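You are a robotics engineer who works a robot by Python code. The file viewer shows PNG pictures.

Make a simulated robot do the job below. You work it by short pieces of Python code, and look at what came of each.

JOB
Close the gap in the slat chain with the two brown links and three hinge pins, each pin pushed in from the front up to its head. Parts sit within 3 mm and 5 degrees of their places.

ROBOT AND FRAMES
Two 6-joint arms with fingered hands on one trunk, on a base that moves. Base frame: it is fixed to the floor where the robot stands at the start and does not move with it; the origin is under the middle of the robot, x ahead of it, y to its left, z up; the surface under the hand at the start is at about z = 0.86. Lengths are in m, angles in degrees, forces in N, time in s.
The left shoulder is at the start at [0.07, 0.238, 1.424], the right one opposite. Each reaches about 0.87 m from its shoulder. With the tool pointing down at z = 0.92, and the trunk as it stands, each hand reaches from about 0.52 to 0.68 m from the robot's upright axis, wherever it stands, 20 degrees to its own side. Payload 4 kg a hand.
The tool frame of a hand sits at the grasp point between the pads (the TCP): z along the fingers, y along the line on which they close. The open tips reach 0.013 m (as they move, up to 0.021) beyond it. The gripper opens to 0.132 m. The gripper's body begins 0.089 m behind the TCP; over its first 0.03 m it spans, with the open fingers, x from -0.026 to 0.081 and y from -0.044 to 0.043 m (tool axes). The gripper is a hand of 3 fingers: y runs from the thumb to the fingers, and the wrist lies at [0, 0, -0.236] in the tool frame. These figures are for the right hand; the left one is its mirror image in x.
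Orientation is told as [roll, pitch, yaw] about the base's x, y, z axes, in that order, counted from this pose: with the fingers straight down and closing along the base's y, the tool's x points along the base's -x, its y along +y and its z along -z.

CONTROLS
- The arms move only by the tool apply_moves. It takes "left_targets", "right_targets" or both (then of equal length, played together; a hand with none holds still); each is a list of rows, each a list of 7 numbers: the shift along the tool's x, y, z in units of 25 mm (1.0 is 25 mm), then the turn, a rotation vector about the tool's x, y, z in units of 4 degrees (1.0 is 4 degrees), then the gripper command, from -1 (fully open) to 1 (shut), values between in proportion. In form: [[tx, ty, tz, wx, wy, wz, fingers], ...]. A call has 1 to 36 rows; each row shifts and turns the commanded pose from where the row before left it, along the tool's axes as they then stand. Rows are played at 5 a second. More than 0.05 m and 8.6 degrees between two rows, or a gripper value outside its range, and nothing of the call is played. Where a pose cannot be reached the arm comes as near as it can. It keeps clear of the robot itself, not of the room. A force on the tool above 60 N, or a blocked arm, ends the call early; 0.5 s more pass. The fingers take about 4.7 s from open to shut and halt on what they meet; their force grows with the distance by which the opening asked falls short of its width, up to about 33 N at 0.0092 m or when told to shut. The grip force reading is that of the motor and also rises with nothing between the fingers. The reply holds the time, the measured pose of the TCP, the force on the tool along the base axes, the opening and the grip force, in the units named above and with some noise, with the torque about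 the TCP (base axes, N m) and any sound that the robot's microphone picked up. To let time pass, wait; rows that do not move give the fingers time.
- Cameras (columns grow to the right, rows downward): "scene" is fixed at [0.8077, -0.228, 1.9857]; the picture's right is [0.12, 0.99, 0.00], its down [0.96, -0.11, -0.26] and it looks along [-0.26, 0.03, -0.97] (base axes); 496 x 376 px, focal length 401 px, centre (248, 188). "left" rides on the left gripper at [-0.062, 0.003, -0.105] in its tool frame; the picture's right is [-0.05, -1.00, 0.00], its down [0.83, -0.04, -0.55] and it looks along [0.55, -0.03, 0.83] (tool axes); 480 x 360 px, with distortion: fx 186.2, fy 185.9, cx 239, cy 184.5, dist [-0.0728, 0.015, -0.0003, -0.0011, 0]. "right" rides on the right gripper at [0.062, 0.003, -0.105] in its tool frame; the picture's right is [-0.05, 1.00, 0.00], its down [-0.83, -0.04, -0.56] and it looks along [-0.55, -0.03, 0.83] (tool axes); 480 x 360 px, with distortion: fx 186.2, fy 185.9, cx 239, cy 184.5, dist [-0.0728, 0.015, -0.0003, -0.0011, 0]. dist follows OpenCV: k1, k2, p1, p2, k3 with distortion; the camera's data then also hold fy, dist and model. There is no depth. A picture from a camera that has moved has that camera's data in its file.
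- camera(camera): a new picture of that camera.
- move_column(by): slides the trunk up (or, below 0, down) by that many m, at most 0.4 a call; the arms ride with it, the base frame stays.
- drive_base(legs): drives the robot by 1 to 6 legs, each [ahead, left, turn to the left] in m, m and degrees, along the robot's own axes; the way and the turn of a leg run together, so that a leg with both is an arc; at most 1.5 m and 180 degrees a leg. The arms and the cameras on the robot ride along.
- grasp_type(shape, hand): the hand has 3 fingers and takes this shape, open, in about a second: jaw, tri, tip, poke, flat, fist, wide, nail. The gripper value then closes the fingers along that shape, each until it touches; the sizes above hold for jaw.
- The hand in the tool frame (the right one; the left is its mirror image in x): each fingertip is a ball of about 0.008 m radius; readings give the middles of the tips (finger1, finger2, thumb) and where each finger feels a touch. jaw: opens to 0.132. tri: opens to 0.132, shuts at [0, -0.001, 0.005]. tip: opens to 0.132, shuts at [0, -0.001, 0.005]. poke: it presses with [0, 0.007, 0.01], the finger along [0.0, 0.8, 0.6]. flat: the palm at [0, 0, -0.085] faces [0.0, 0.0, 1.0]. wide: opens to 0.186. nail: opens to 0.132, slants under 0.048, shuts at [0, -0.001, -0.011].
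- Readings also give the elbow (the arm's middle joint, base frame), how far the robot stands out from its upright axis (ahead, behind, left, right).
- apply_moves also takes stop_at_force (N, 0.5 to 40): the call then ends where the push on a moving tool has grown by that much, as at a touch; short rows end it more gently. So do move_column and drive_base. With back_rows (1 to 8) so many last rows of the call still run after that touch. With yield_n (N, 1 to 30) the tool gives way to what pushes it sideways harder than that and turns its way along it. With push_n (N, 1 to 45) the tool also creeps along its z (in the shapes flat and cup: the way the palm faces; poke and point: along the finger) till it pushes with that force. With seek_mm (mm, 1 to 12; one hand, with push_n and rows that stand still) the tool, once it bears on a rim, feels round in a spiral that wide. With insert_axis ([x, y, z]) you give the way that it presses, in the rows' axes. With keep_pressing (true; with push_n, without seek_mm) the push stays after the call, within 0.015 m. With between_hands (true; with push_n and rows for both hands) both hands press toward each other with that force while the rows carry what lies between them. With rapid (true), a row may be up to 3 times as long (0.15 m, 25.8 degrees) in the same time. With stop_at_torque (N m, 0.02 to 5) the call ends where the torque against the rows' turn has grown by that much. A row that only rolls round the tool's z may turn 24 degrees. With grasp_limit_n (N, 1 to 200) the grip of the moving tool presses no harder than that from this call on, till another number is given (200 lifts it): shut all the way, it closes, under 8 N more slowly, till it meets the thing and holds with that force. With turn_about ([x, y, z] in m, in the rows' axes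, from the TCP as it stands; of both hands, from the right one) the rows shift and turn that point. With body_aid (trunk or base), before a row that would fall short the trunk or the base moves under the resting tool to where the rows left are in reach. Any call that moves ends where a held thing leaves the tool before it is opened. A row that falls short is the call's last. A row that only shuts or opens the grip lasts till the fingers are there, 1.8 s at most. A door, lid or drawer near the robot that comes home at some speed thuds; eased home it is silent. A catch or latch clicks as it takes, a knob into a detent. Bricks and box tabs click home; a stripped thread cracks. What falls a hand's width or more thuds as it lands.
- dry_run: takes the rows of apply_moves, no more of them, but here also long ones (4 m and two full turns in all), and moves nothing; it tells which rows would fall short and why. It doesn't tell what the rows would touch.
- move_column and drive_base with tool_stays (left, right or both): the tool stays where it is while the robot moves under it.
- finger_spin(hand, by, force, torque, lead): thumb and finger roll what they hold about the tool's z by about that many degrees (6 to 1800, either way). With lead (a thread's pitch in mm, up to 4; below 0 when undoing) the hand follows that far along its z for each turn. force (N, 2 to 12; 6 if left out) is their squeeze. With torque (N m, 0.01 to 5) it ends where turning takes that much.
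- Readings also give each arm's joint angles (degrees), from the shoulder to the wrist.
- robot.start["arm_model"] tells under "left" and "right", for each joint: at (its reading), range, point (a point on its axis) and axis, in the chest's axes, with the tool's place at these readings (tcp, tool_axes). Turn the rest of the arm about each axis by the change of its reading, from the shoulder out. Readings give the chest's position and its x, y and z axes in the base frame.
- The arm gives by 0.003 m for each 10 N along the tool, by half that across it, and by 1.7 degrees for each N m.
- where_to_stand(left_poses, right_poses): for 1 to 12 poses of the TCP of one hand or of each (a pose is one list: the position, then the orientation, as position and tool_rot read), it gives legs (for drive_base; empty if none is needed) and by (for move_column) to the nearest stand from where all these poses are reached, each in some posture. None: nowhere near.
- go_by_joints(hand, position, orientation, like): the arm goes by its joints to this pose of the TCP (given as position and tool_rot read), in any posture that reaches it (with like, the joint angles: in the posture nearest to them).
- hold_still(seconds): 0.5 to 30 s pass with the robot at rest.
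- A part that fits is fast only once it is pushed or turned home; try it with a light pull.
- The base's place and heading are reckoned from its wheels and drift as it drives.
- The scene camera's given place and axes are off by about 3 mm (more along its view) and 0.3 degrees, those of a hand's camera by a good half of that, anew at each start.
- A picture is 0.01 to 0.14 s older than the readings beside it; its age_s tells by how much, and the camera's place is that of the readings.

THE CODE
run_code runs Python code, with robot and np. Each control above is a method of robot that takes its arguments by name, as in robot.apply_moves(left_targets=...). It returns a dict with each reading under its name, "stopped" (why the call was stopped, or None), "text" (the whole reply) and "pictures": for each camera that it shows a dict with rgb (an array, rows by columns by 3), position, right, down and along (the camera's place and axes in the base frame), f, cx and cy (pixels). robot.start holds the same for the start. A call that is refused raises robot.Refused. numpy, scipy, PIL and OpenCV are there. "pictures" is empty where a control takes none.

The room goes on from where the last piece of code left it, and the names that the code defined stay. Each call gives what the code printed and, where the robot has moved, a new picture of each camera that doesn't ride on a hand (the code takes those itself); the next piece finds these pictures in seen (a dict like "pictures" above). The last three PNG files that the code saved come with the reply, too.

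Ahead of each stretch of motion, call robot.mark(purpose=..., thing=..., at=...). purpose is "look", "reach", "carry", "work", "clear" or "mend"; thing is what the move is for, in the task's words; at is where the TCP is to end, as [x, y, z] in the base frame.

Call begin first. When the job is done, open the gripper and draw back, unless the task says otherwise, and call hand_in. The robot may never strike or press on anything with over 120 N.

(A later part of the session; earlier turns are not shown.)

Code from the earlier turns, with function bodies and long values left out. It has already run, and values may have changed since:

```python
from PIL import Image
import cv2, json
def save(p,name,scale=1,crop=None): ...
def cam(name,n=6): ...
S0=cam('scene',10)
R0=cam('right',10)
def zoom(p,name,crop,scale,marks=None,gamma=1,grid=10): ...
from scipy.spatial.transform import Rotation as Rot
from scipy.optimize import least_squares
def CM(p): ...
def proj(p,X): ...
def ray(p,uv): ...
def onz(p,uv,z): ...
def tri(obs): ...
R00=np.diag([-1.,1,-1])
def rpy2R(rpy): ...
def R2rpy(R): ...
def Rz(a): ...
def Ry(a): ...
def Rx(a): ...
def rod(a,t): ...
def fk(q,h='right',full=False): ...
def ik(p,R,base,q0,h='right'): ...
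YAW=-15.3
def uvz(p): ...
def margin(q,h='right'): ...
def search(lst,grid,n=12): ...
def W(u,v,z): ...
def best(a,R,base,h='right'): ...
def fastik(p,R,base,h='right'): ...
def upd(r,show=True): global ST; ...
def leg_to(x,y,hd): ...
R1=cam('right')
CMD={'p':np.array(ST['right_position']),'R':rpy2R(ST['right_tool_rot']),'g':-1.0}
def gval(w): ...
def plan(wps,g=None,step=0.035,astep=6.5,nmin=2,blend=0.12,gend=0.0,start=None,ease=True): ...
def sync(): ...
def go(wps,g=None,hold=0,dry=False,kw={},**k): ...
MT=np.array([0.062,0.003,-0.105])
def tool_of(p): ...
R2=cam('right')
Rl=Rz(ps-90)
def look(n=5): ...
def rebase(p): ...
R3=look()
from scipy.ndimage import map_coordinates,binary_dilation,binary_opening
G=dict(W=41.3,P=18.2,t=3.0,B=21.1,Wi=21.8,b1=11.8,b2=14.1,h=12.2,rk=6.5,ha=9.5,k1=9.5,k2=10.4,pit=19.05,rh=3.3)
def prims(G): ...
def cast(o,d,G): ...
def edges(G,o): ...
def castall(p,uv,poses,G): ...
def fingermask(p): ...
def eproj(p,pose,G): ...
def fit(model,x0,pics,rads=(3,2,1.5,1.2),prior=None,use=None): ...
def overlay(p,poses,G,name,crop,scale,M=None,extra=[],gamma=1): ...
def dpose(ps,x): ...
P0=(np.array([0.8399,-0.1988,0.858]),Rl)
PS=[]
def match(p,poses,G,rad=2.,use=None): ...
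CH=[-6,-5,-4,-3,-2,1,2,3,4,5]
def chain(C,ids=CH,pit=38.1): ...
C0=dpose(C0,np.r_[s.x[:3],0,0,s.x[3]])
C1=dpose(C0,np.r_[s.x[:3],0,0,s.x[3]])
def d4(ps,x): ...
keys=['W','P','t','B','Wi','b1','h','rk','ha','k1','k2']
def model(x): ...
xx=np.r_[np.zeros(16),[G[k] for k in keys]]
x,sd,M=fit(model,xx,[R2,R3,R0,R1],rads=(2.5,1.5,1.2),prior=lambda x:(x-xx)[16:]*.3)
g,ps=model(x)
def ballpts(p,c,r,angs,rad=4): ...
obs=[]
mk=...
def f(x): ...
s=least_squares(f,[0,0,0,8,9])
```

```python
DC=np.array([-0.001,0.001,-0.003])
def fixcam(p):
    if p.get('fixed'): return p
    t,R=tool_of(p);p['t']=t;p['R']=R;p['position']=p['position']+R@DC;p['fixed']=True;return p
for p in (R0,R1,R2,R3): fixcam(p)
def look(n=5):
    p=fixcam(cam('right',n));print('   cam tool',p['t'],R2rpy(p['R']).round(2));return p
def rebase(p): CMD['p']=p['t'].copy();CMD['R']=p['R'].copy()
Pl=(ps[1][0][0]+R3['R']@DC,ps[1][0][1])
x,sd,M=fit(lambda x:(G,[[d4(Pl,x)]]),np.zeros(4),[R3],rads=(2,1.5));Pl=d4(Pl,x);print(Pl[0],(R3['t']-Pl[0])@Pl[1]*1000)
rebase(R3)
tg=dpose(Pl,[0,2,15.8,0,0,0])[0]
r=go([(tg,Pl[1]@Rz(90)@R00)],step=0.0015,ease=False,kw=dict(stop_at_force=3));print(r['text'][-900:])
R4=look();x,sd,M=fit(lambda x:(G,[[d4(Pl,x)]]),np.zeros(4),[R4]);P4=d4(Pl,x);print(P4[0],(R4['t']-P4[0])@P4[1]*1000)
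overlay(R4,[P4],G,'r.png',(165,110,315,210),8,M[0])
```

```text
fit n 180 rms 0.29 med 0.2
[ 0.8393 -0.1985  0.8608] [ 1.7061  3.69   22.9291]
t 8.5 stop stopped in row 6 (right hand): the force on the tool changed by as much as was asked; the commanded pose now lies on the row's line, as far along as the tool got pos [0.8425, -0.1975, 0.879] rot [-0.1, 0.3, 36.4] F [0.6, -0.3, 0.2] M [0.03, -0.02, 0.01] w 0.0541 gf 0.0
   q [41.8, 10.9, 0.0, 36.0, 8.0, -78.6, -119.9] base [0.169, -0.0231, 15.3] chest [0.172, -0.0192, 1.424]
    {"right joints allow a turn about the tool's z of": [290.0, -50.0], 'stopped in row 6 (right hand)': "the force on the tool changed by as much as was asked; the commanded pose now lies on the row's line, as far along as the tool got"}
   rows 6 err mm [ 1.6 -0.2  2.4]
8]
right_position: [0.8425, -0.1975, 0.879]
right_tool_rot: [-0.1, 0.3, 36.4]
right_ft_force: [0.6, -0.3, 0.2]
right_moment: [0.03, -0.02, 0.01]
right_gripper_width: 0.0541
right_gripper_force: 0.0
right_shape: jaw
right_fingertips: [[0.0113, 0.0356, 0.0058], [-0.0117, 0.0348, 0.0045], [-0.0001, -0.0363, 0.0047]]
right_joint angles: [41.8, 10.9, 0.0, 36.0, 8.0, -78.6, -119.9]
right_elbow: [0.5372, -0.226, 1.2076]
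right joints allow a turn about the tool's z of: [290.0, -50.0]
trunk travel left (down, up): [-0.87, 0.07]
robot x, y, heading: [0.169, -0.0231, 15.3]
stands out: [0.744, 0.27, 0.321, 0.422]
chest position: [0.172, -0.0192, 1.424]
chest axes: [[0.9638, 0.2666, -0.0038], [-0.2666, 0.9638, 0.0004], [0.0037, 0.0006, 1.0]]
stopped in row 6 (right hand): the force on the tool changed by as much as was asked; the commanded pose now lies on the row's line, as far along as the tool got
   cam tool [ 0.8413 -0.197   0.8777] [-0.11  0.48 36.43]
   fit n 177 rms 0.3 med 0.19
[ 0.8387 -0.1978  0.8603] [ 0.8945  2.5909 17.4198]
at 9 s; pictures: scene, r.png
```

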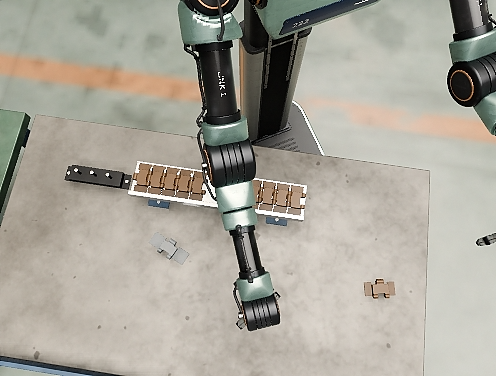

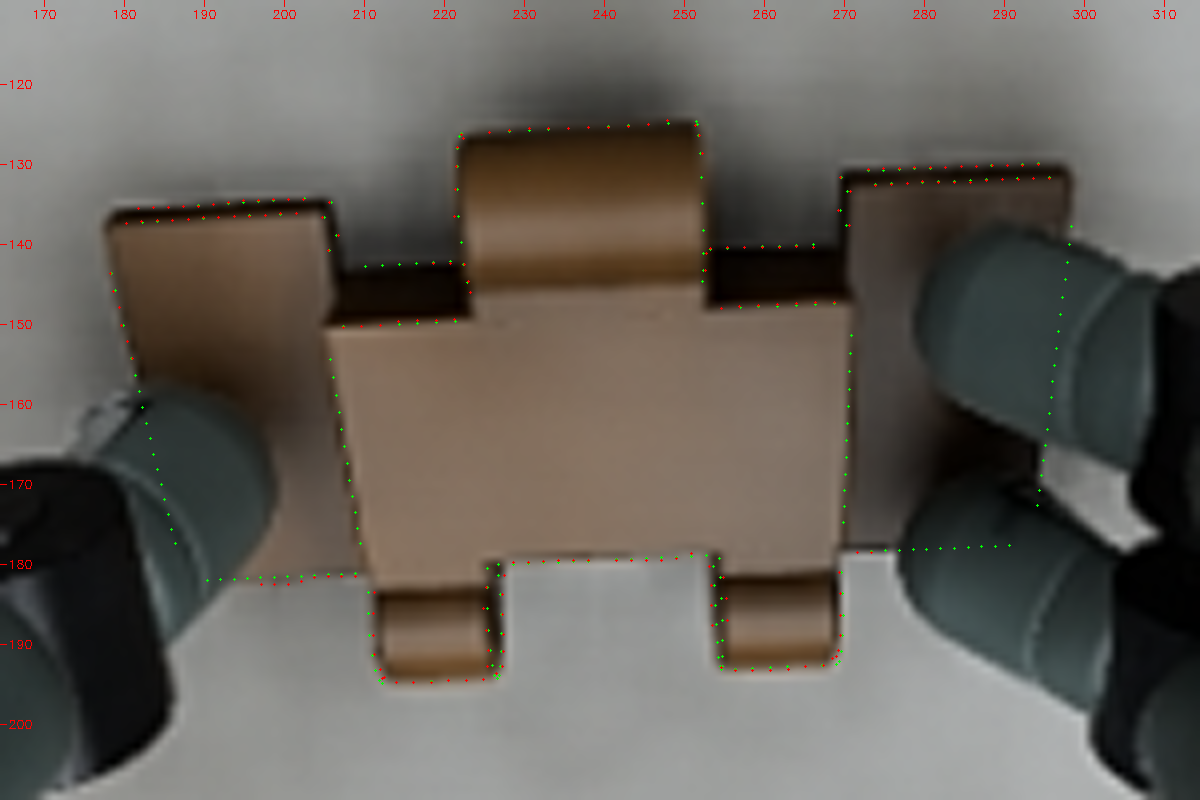

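```python
def grip(g,n=2,**kw):
    r=upd(robot.apply_moves(right_targets=[[0,0,0,0,0,0,g]]*n,**kw));CMD['g']=g;print('   tips',r['right_fingertips']);return r
r=grip(gval(0.028),2,grasp_limit_n=16)
R5=look();x,sd,M=fit(lambda x:(G,[[dpose(P4,x)]]),np.zeros(6),[R5]);P5=dpose(P4,x);print(x,sd,(R5['t']-P5[0])@P5[1]*1000)
overlay(R5,[P5],G,'r.png',(165,110,315,210),8,M[0])
```

```text
t 9.6 stop None pos [0.8421, -0.1979, 0.8787] rot [-0.1, 0.3, 36.4] F [0.3, 0.4, 0.5] M [0.0, -0.01, 0.0] w 0.0389 gf 15.9
   q [41.7, 10.9, 0.0, 36.1, 8.0, -78.5, -119.9] base [0.169, -0.0232, 15.3] chest [0.1719, -0.0192, 1.424]
    {'left_mean force': [0.05, 0.24, -0.08], 'right_mean force': [0.06, -0.04, 0.56], 'right_touch': [[0.01, 0.0219, 0.0051], [-0.0099, 0.0227, 0.006], [-0.0001, -0.0208, 0.005]], "right joints allow a turn about the tool's z of": [290.0, -50.0]}
   tips [[0.0119, 0.0267, 0.0051], [-0.0119, 0.0275, 0.0051], [-0.0005, -0.0275, 0.0041]]
   cam tool [ 0.841  -0.1974  0.8773] [-0.13  0.48 36.42]
   fit n 163 rms 0.26 med 0.11
[ 0.3229 -0.2871 -0.0721 -0.1253 -0.1861  0.4211] [0.0505 0.0838 0.1553 0.2485 0.2319 0.0896] [ 0.8257  2.3572 17.0965]
at 10 s; pictures: scene, r.png
```

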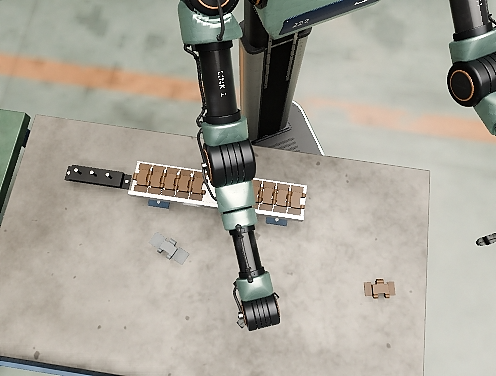

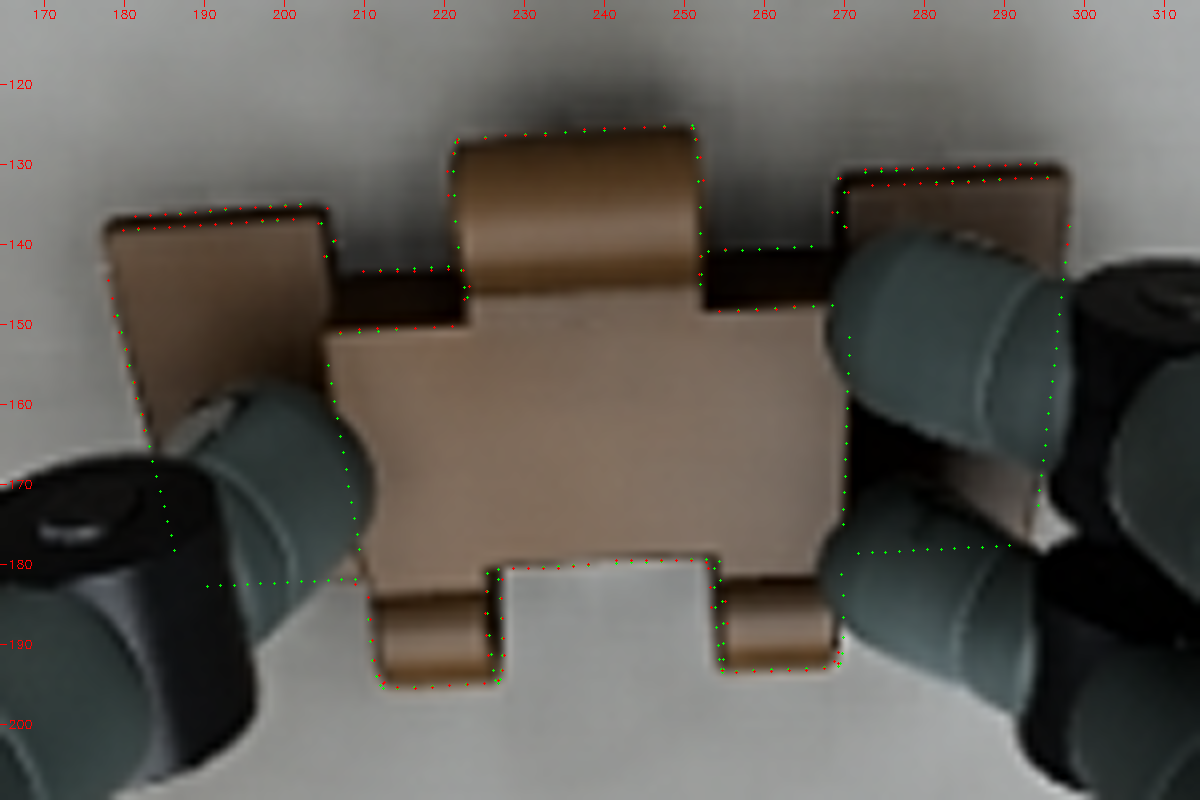

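```python
Cg=(d4(C1,np.array([-0.1075,-0.1798,-0.1427,-0.2204])));Cg=(Cg[0]+R1['R']@DC,Cg[1]);print(Cg[0],Rot.from_matrix(Cg[1]).as_euler('xyz',degrees=True))
Cg[0][2]=0.93
def inhand(p,P): return (p['R'].T@(P[0]-p['t']),p['R'].T@P[1])
def held(p,H): return (p['t']+p['R']@H[0],p['R']@H[1])
def tool_for(P,H):
    R=P[1]@H[1].T;return P[0]-R@H[0],R
H=inhand(R5,(P5[0],Rz(Rot.from_matrix(P5[1]).as_euler('xyz',degrees=True)[2])));H_flat=H
t,R=tool_for(dpose(Cg,[0,19.05,26,0,0,0]),H);print(t,R2rpy(R))
rebase(R5);p0=CMD['p']
wps=[(p0+[0,0,0.035],None),(np.r_[(p0*.55+t*.45)[:2],0.99],rpy2R([0,0,56])),(t+[0.012,0,0.018],R),(t,R)]
go(wps,dry=True)
robot.mark(purpose='carry',thing='first brown link',at=[float(t[0]),float(t[1]),0.947])
r=go(wps,step=0.03,hold=1)
R6=look();save(R6,'r2.png',2)
overlay(R6,[held(R6,H)]+chain(Cg),G,'r.png',(130,0,350,260),4)
```

```text
[ 0.5247 -0.2637  0.9277] [  0.       0.     -15.1587]
[ 0.531  -0.2432  0.9731] [-0.1255  0.475  74.3925]
13 every row is in reach
right fingertips at the last pose, as now bent (base frame): [[0.502, -0.249, 0.968], [0.508, -0.226, 0.967], [0.557, -0.251, 0.969]]
t 11.8 stop stopped in row 10 (right hand): the held thing left the tool; the commanded pose is now the measured one pos [0.6621, -0.2263, 0.9903] rot [-0.5, -0.3, 60.6] F [-0.9, -0.9, 0.1] M [-0.01, -0.03, -0.01] w 0.0281 gf 0.1
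   q [3.7, 22.8, 0.0, 110.6, 24.4, -111.9, -126.8] base [0.169, -0.0232, 15.3] chest [0.1702, -0.0202, 1.4244]
    {"right joints allow a turn about the tool's z of": [300.0, -40.0], 'stopped in row 10 (right hand)': 'the held thing left the tool; the commanded pose is now the measured one'}
   rows 16 err mm [131.1  16.9  17.2]
   cam tool [ 0.6655 -0.2255  0.9888] [-0.36 -0.28 60.49]
at 12 s; pictures: scene, r2.png, r.png
```

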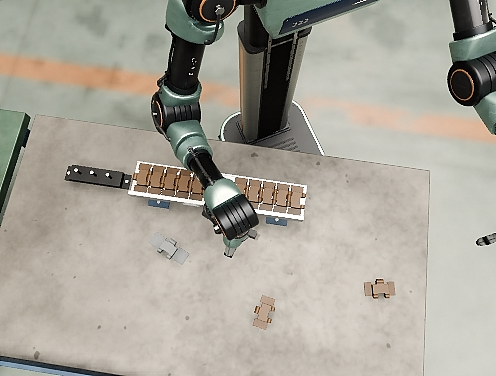

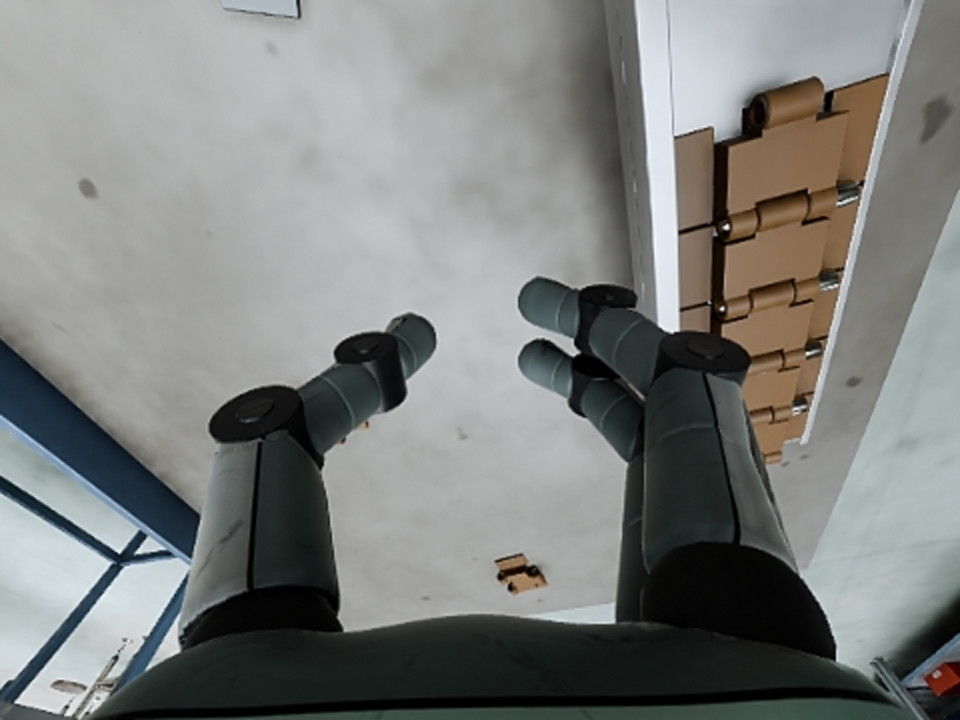

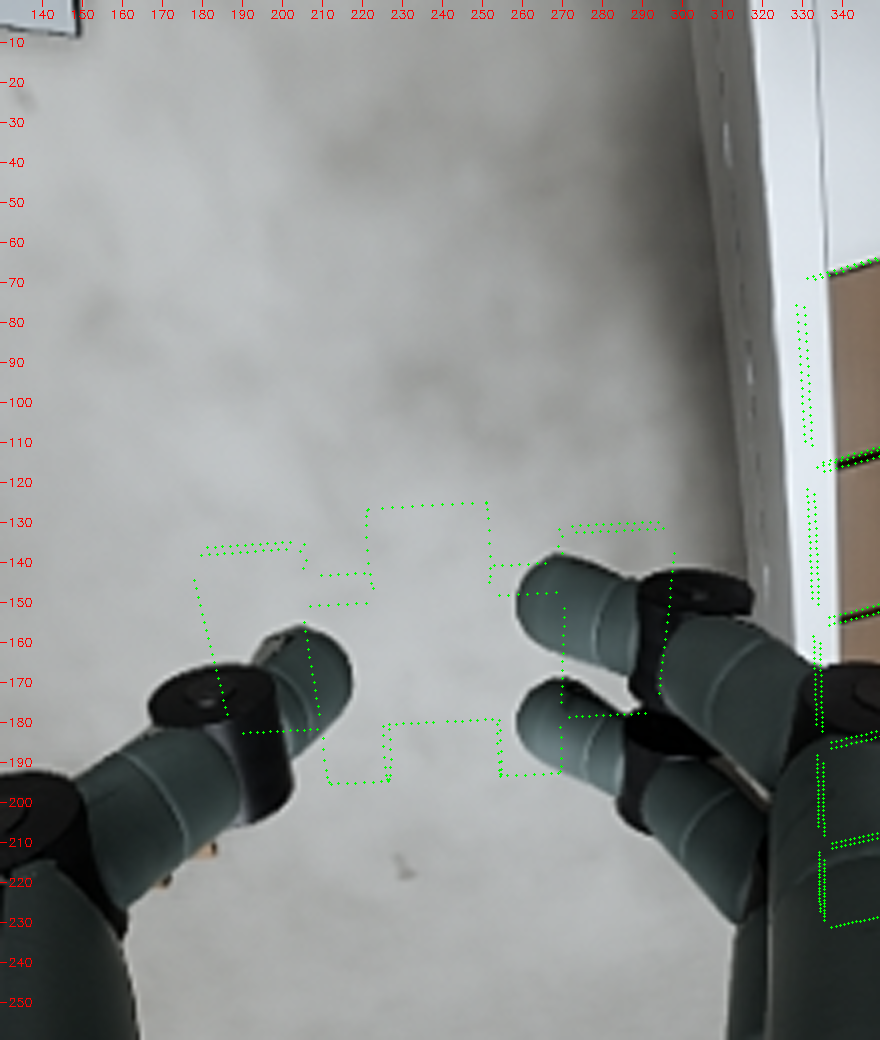

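```python
print(r['text'][-400:])
S2=cam('scene');zoom(S2,'s.png',(235,285,295,340),12)
zoom(R6,'r.png',(330,28,455,170),8,gamma=.6)
zoom(R6,'r2.png',(150,125,340,235),7,gamma=.6)
keys=['P','t','B','Wi','b1','h','rk','ha','k1','k2']
def model(x):
    g=dict(G);g.update(zip(keys,x[12:]));return g,[[d4(Pl,x[:4])],[d4(P4,x[4:8])],chain(d4(Cg,x[8:12]),[1,2,3])]
xx=np.r_[np.zeros(12),[G[k] for k in keys]]
x,sd,M=fit(model,xx,[R3,R4,R6],rads=(3,2,1.5,1.2),prior=lambda x:(x-xx)[12:]*.3);print(x[:12]);print({k:(round(a,2),round(b,2)) for k,a,b in zip(keys,x[12:].tolist(),sd[12:].tolist())})
C6=d4(Cg,x[8:12])
```

```text
n about the tool's z of: [300.0, -40.0]
trunk travel left (down, up): [-0.87, 0.07]
robot x, y, heading: [0.169, -0.0232, 15.3]
stands out: [0.743, 0.27, 0.321, 0.427]
chest position: [0.1702, -0.0202, 1.4244]
chest axes: [[0.9638, 0.2667, -0.002], [-0.2667, 0.9638, 0.0005], [0.0021, 0.0, 1.0]]
stopped in row 10 (right hand): the held thing left the tool; the commanded pose is now the measured one
   fit n 731 rms 0.32 med 0.17
[ 0.0302  0.3625 -0.876  -0.0033  0.0609  0.4207 -1.0052  0.0031 -0.4568  0.6048 -0.1888 -0.1111]
{'P': (18.14, 0.04), 't': (4.12, 0.13), 'B': (21.33, 0.06), 'Wi': (22.15, 0.07), 'b1': (11.7, 0.04), 'h': (13.8, 0.13), 'rk': (6.55, 0.04), 'ha': (10.04, 0.13), 'k1': (9.23, 0.05), 'k2': (10.5, 0.05)}
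at 12 s; pictures: s.png, r.png, r2.png
```

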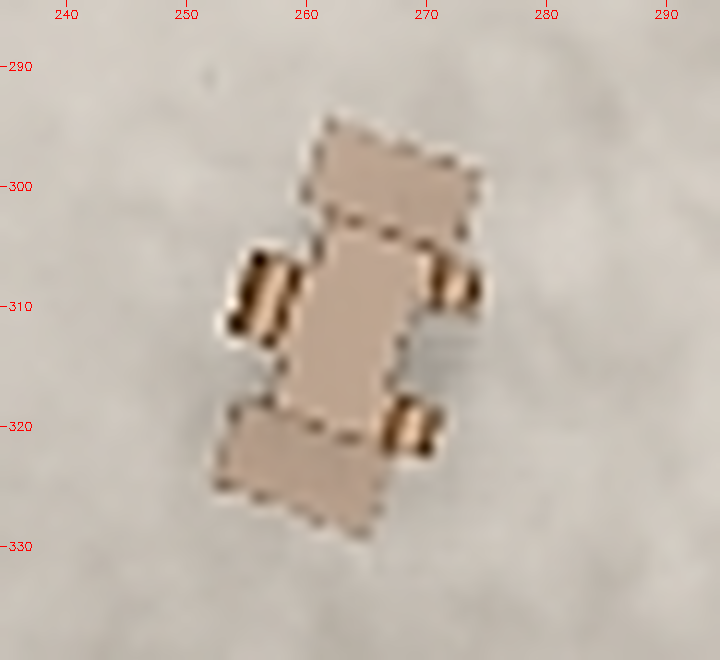

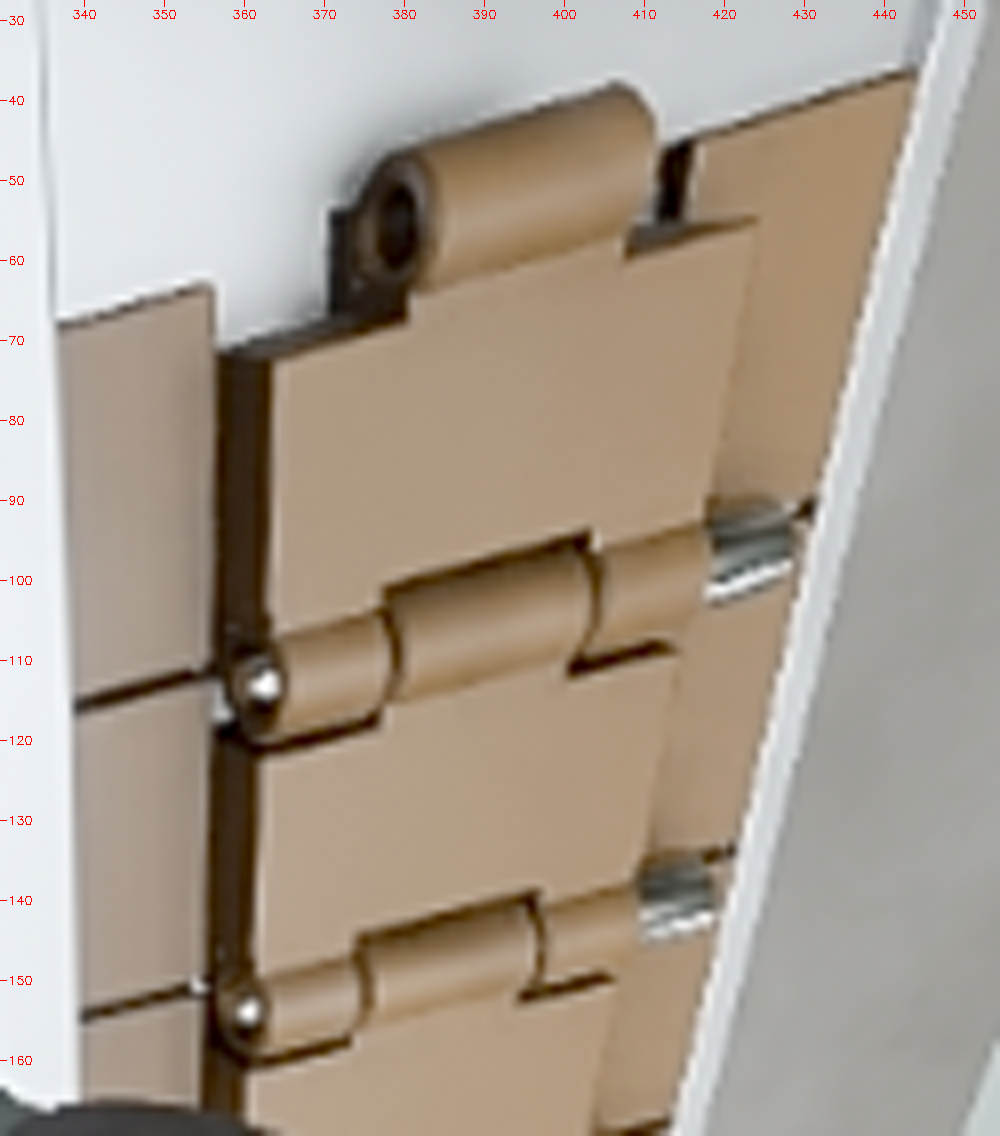

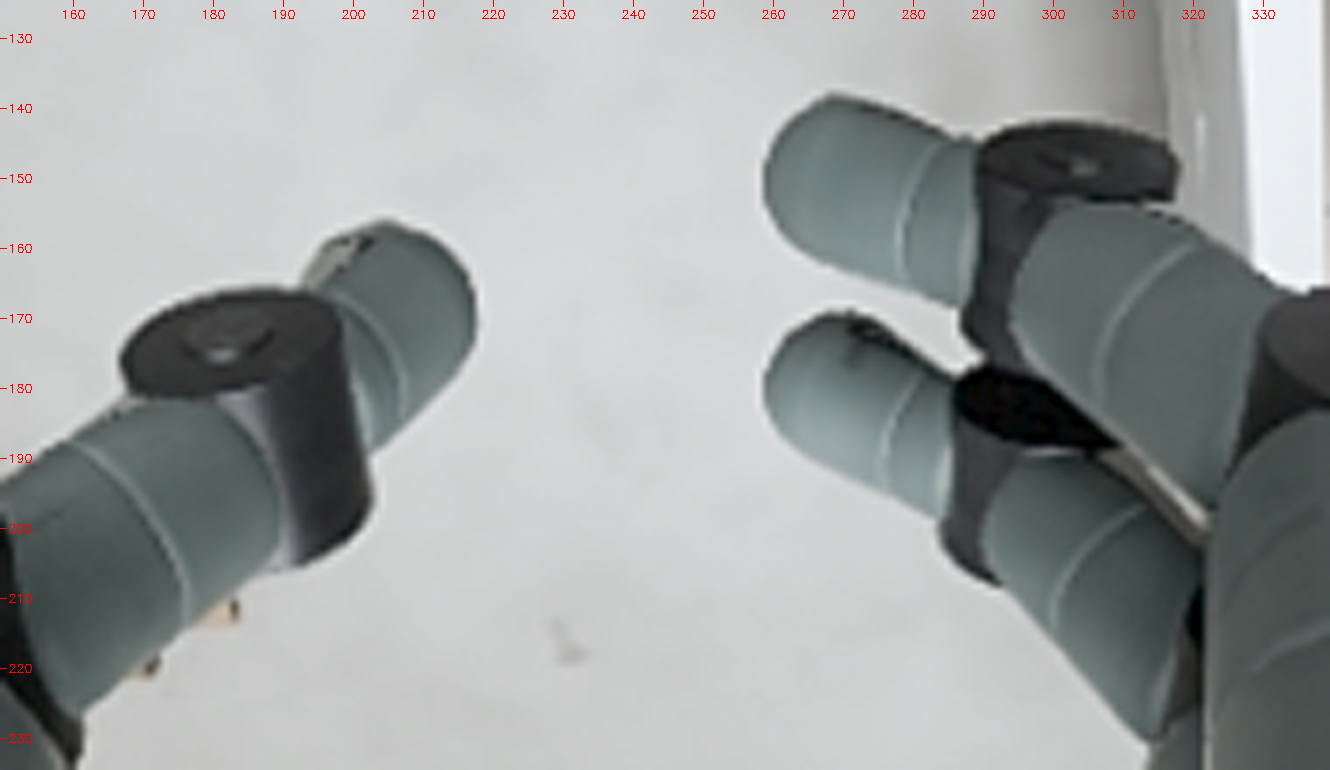

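```python
G.update(P=18.1,t=4.0,B=21.2,Wi=22.1,b1=11.7,h=13.8,rk=6.45,ha=10.0,k1=9.25,k2=10.5)
cn=onz(S2,[(261.8,294.3),(274.8,298.3),(265.3,329.4),(252.3,325.1)],0.864)
co=onz(S0,[(262,290.3),(271.3,300.3),(249,322.3),(240.2,311.7)],0.864)
d=cn[2]+cn[3]-cn[0]-cn[1];yaw=np.degrees(np.arctan2(d[1],d[0]));pos=cn.mean(0)-co.mean(0)+P4[0];print(pos,yaw)
Pn=(pos,Rz(yaw))
tg=dpose(Pn,[0,19.3,17,0,0,0])[0];Rg=Pn[1]@Rz(90)@R00
for base in [(0.169,-0.023,15.4,0),(0.169,-0.023,15.4,-0.04),(0.169,-0.023,15.4,-0.06),(0.20,-0.01,15.4,0),(0.20,0.01,15.4,0),(0.20,0.03,15.4,0)]:
    print(base)
    for a,R in ((tg,Rg),(dpose(C6,[0,38.4,17,0,0,0])[0],rpy2R([0,0,74.7])),(dpose(C6,[0,38.4,50,0,0,0])[0],rpy2R([0,0,74.7])),(dpose(C6,[90,38.4,55,0,0,0])[0],rpy2R([0,0,74.7]))):
        print('   ',*best(a,R,base))
```

```text
[ 0.8553 -0.1785  0.8603] -25.086194008952237
(0.169, -0.023, 15.4, 0)
    -99 [0. 0. 0. 0. 0. 0. 0.]
    11.324766633261504 [ -21.1081   21.5049    0.      126.9452   20.6866 -103.6752 -136.1731]
    6.51156716590971 [ -19.6946   25.2771    0.      131.7015   25.1657 -108.4884 -131.8454]
    6.9307367614040345 [  -5.5562   30.584     0.      117.3543   32.2561 -108.0693 -135.039 ]
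(0.169, -0.023, 15.4, -0.04)
    25.692288063223373 [  49.3392    7.6627    0.       29.49      5.112   -79.298  -146.3077]
    5.541840644049344 [ -19.2992   26.1644    0.      132.6473   26.278  -109.4582 -130.8014]
    1.327362989350462 [ -16.9487   30.7715    0.      136.7893   32.3929 -113.6726 -125.2412]
    2.2069714280239623 [  -3.0802   34.8351    0.      121.7159   38.2918 -112.793  -130.2593]
(0.169, -0.023, 15.4, -0.06)
    26.14635885907461 [  47.185     7.923     0.       37.1333    5.4367  -84.7889 -145.8536]
    2.907817101549071 [ -17.9731   28.8733    0.      135.2218   29.8063 -112.0922 -127.5584]
    -0.8530448561722892 [ -15.1094   33.8916    0.      139.0275   36.8389 -115.853  -121.3686]
    0.033477181253758204 [  -1.4812   37.0073    0.      123.5773   41.6551 -114.9665 -127.7221]
(0.2, -0.01, 15.4, 0)
    25.777979218572 [  40.1665    8.3972    0.       38.3484    6.5669  -79.0634 -146.222 ]
    12.701999768488037 [ -28.4786   26.9612    0.      131.298    23.9088  -99.2815 -131.6341]
    7.718792060869674 [ -27.5859   32.7034    0.      136.2812   29.5103 -102.7809 -125.6755]
    11.707142374955254 [ -13.0213   37.8863    0.      122.8333   38.0217 -103.2929 -129.2728]
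(0.2, 0.01, 15.4, 0)
    24.353603040795775 [  39.2361   10.3716    0.       39.4939    8.1907  -79.4739 -147.6464]
    12.919231022173363 [ -31.1506   36.3775    0.      131.0808   30.6834  -93.7362 -126.2987]
    7.948623027194515 [ -31.1664   44.9013    0.      136.0514   37.4176  -94.5429 -118.6359]
    17.44763471321373 [ -15.8359   45.6661    0.      122.3446   44.0581  -97.5524 -126.5773]
(0.2, 0.03, 15.4, 0)
    22.9096875028213 [  38.5223   12.351     0.       40.1451    9.828   -79.6497 -149.0903]
    13.395487536858866 [ -34.5357   46.4344    0.      130.6045   36.8514  -86.6289 -121.1054]
    8.452005369538966 [ -36.2952   59.3186    0.      135.548    44.4333  -83.1492 -111.1059]
    22.383195989346945 [ -19.2808   53.9334    0.      121.6168   49.8511  -90.7073 -124.2179]
at 12 s; pictures: none, as the robot has not moved
```

```python
robot.mark(purpose='mend',thing='first brown link',at=[float(a) for a in tg])
r=upd(robot.drive_base(legs=[leg_to(0.195,-0.004,15.3)]))
r=upd(robot.grasp_type(shape='tip',hand='right'));print(r['right_fingertips']);CMD['g']=-1.
R7=look();rebase(R7);save(R7,'r2.png',2)
go([(tg+[0,0,0.02],Rg)],g=gval(0.058),dry=True)
```

```text
t 13.5 stop None pos [0.6932, -0.2028, 0.9894] rot [-0.3, 0.1, 60.5] F [0.6, 0.5, -0.4] M [-0.02, 0.0, -0.02] w 0.0273 gf 0.0
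   q [3.9, 22.6, 0.0, 110.4, 24.4, -112.1, -126.7] base [0.1919, -0.0015, 15.5] chest [0.1984, 0.002, 1.4229]
t 14.4 stop None pos [0.69, -0.2058, 0.9893] rot [-0.4, -0.3, 60.4] F [-0.4, 0.0, -0.1] M [0.02, -0.01, 0.01] w 0.1307 gf 0.0
   q [3.9, 22.7, 0.0, 110.4, 24.4, -112.1, -126.7] base [0.1918, -0.0016, 15.5] chest [0.1951, 0.0005, 1.4242]
[[0.0126, 0.0723, 0.0062], [-0.0121, 0.0706, 0.0049], [-0.0001, -0.0725, 0.0052]]
   cam tool [ 0.6896 -0.2042  0.9892] [-0.32 -0.28 60.43]
8 every row is in reach
right fingertips at the last pose, as now bent (base frame): [[0.794, -0.142, 0.891], [0.805, -0.121, 0.891], [0.93, -0.192, 0.892]]
at 14 s; pictures: scene, r2.png
```

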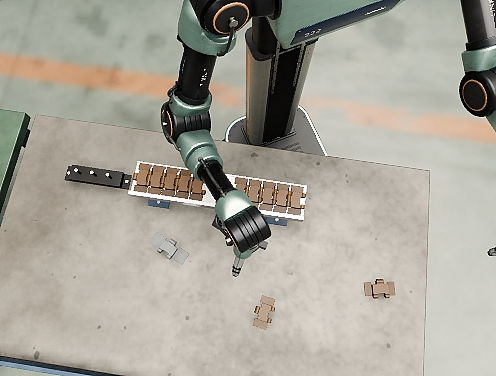

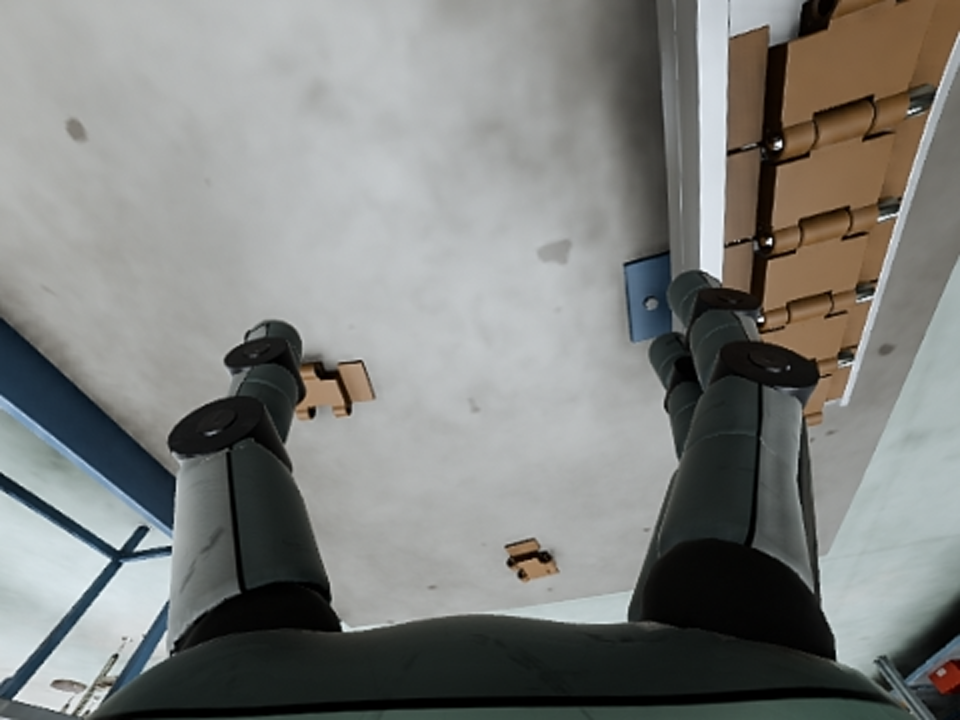

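```python
x,sd,M=fit(lambda x:(G,[[d4(Pn,np.r_[x[:2],0,x[2]])]]),np.zeros(3),[R7],rads=(4,3,2,1.5));print(x);Pn=d4(Pn,np.r_[x[:2],0,x[2]])
tg=dpose(Pn,[0,15,17,0,0,0])[0];Rg=Pn[1]@Rz(96)@R00
robot.mark(purpose='mend',thing='first brown link',at=[float(a) for a in tg])
r=go([(tg+[0,0,0.022],Rg)],g=gval(0.052),hold=1);print(r['right_fingertips'])
R8=look();x,sd,M=fit(lambda x:(G,[[d4(Pn,x)]]),np.zeros(4),[R8],rads=(5,3,2,1.5));print(x);P8=d4(Pn,x);print((R8['t']-P8[0])@P8[1]*1000)
overlay(R8,[P8],G,'r.png',(150,95,330,215),7,M[0],gamma=.7)
```

```text
fit n 184 rms 0.3 med 0.2
[ 0.6073  0.459  -1.2746]
t 16.6 stop None pos [0.8642, -0.1652, 0.899] rot [0.1, -0.1, 69.5] F [-0.4, -0.5, 0.0] M [0.0, -0.01, -0.01] w 0.0512 gf 0.1
   q [39.1, 10.2, 0.0, 44.8, 8.1, -84.2, -151.3] base [0.1918, -0.0016, 15.5] chest [0.1982, -0.0002, 1.4241]
    {"right joints allow a turn about the tool's z of": [320.0, -20.0]}
   rows 9 err mm [ 1.5 -0.3 -0.3]
[[0.0123, 0.0336, 0.0055], [-0.0115, 0.0333, 0.0051], [-0.0001, -0.0349, 0.0042]]
   cam tool [ 0.8634 -0.1645  0.8978] [ 0.1  -0.18 69.52]
   fit n 188 rms 0.32 med 0.2
[-0.0049 -0.4366 -0.4808  0.8108]
[ 0.5779 16.1046 38.0011]
at 17 s; pictures: scene, r.png
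```

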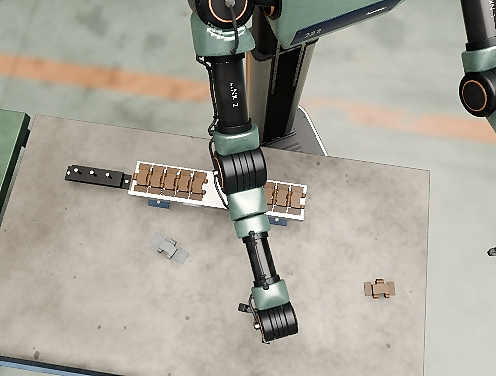

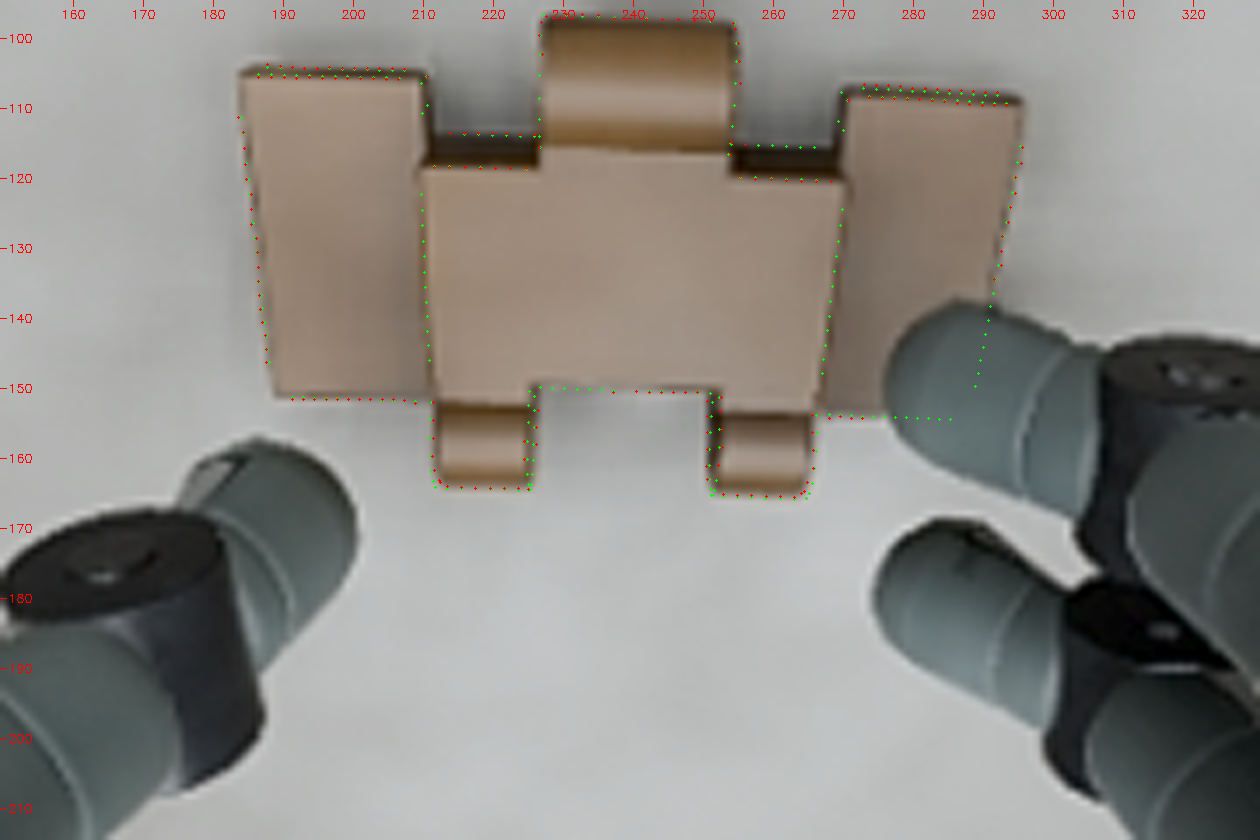

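```python
robot.mark(purpose='mend',thing='first brown link',at=[float(a) for a in dpose(P8,[0,1.5,15,0,0,0])[0]])
r=upd(robot.grasp_type(shape='nail',hand='right'));print(r['right_fingertips']);CMD['g']=-1.
rebase(R8)
r=go([(dpose(P8,[0,1.5,33,0,0,0])[0],P8[1]@Rz(90)@R00)],g=gval(0.048),nmin=14);print(r['right_fingertips'])
R9=look();x,sd,M=fit(lambda x:(G,[[d4(P8,x)]]),np.zeros(4),[R9]);print(x);P9=d4(P8,x);print((R9['t']-P9[0])@P9[1]*1000)
overlay(R9,[P9],G,'r.png',(140,95,340,225),7,M[0],gamma=.6);save(R9,'r2.png',2)
```

```text
t 17.5 stop None pos [0.8642, -0.1656, 0.8988] rot [0.1, -0.1, 69.4] F [0.3, -0.4, 0.0] M [0.0, 0.02, 0.0] w 0.1245 gf 0.1
   q [39.0, 10.3, 0.0, 44.9, 8.1, -84.2, -151.2] base [0.1918, -0.0016, 15.5] chest [0.1985, -0.0, 1.4241]
[[0.012, 0.0728, 0.0052], [-0.0125, 0.0721, 0.0063], [0.0003, -0.0739, 0.0051]]
t 20.6 stop None pos [0.8584, -0.1786, 0.8955] rot [-0.3, -0.1, 64.8] F [-0.6, 0.5, -0.8] M [-0.02, 0.01, 0.01] w 0.0485 gf 0.1
   q [36.5, 11.5, 0.0, 48.1, 9.2, -84.7, -147.1] base [0.1918, -0.0016, 15.5] chest [0.1983, -0.0001, 1.4241]
    {"right joints allow a turn about the tool's z of": [320.0, -20.0]}
   rows 14 err mm [ 1.9 -1.2  2.7]
[[0.0125, 0.0324, -0.0114], [-0.0122, 0.0319, -0.0103], [-0.0004, -0.033, -0.011]]
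   cam tool [ 0.8584 -0.1777  0.8954] [-0.27 -0.19 64.87]
   fit n 195 rms 0.28 med 0.19
[0.9263 0.1474 1.3755 0.1226]
[ 0.9325  1.8885 34.2548]
at 21 s; pictures: scene, r.png, r2.png
```

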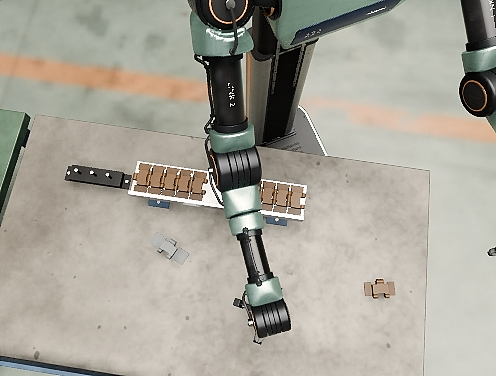

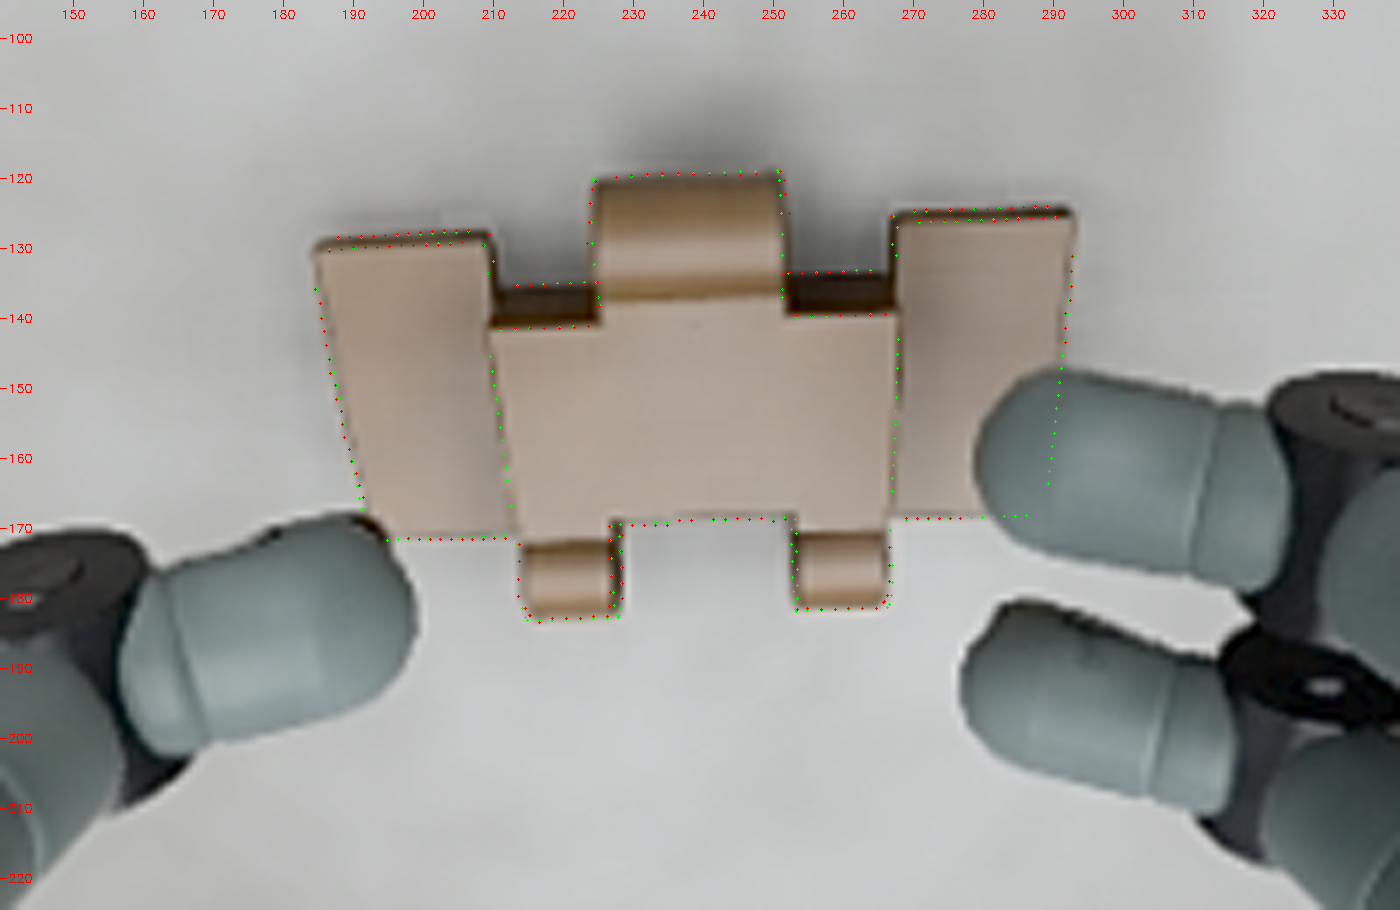

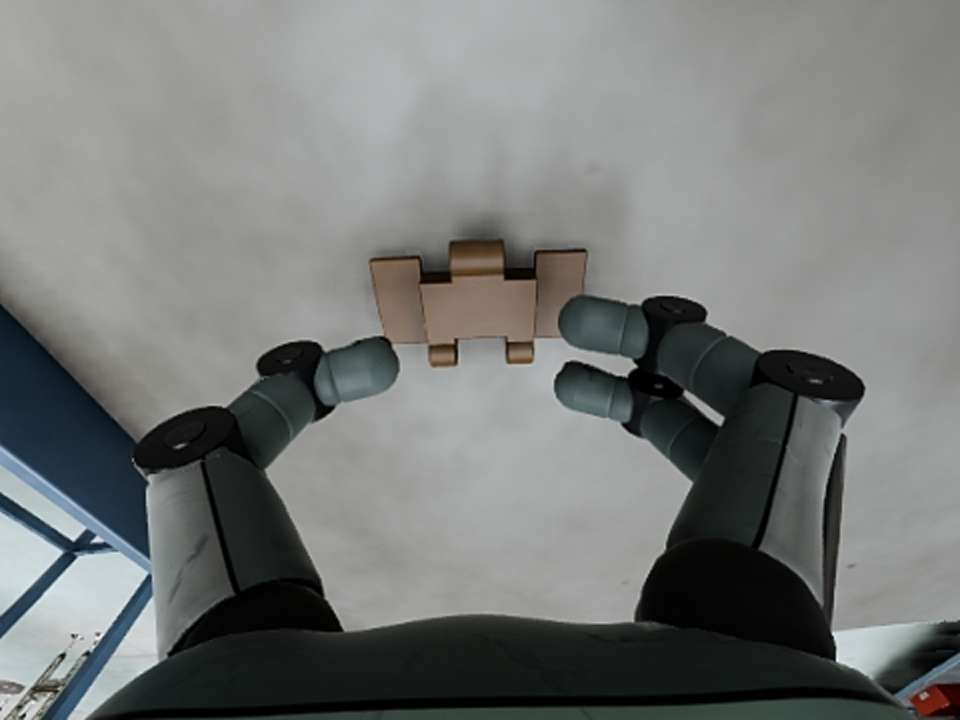

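```python
def tool_plane(p,uv,ax,val):
    o=MT+DC;d=ray(p,uv)@p['R'];return (o+d*((val-o[ax])/d[...,ax])[...,None])*1000
for xx_ in (0.009,0.011): print('thumb DIP',tool_plane(R9,(144,177.3),0,xx_),'f1 DIP',tool_plane(R9,(336,153.5),0,xx_+0.011))
for xx_ in (0.009,0.011): print('jaw thumb DIP',tool_plane(R5,(174,175),0,xx_),'f1 DIP',tool_plane(R5,(311,147.5),0,xx_+0.011))
for z in (-0.003,-0.001,0.001): print('nail',tool_plane(R9,[(193.5,169),(178,170.3),(282.5,180.7)],2,z))
zoom(R9,'r.png',(155,155,215,210),16,gamma=.6,grid=5)
zoom(R9,'r2.png',(270,140,335,220),13,gamma=.6,grid=5)
x,sd,M=fit(lambda x:(G,[chain(d4(C6,x),[1,2,3,4])]),np.zeros(4),[R7]);C7=d4(C6,x);print(x)
x,sd,M=fit(lambda x:(G,[chain(d4((C0[0]+R0['R']@DC,C0[1]),x))]),np.zeros(4),[R0]);C0f=d4((C0[0]+R0['R']@DC,C0[1]),x);print(C0f[0])
x,sd,M=fit(lambda x:(G,[chain(d4(Cg,x),[1,2,3,4,5])]),np.zeros(4),[R1]);C1f=d4(Cg,x);print(C1f[0])
def line_az(obs):
    A=[];b=[]
    for p,C,uv in obs:
        o=(p['position']-C[0])@C[1]*1000;d=ray(p,uv)@C[1];n=np.array([d[2],-d[0]]);n/=np.linalg.norm(n);A.append(n);b.append(n@o[[0,2]])
    s=np.linalg.lstsq(np.array(A),np.array(b),rcond=None)[0];return s,np.array(A)@s-b
print('rail top inner',line_az([(R6,C6,(338.5,110)),(R0,C0f,(230,165.8)),(R1,C1f,(390,57.5))]))
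print('rail top outer',line_az([(R6,C6,(324.5,110)),(R0,C0f,(230,171.7)),(R1,C1f,(441,117))]))
print('lip outer top',line_az([(R6,C6,(434.5,100)),(R0,C0f,(215,101.2))]))
```

```text
thumb DIP [  9.     -53.4373 -18.0525] f1 DIP [ 20.      51.6928 -21.4856]
thumb DIP [ 11.     -51.2282 -21.512 ] f1 DIP [ 22.      49.3663 -25.7058]
jaw thumb DIP [  9.     -35.9203 -17.0763] f1 DIP [ 20.      41.5584 -12.6152]
jaw thumb DIP [ 11.     -34.3849 -20.5734] f1 DIP [ 22.      39.7263 -17.2682]
nail [[  4.7127 -28.2899  -3.    ]
 [  4.3181 -38.6015  -3.    ]
 [ -7.2515  29.6896  -3.    ]]
nail [[  3.6406 -28.9049  -1.    ]
 [  3.2385 -39.413   -1.    ]
 [ -8.5515  30.179   -1.    ]]
nail [[  2.5685 -29.52     1.    ]
 [  2.1588 -40.2244   1.    ]
 [ -9.8515  30.6683   1.    ]]
   fit n 398 rms 0.38 med 0.19
[-0.6417  0.5683  0.3006  0.1438]
   fit n 797 rms 0.36 med 0.2
[ 0.5218 -0.2649  0.9301]
   fit n 504 rms 0.38 med 0.15
[ 0.525  -0.2639  0.9281]
rail top inner (array([41.8245, 16.1599]), array([-0.0626, -0.0043,  0.0653]))
rail top outer (array([52.2701, 16.1983]), array([ 0.3223,  0.0099, -0.3289]))
lip outer top (array([-45.5362,   4.0601]), array([ 0., -0.]))
at 21 s; pictures: r.png, r2.png
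```

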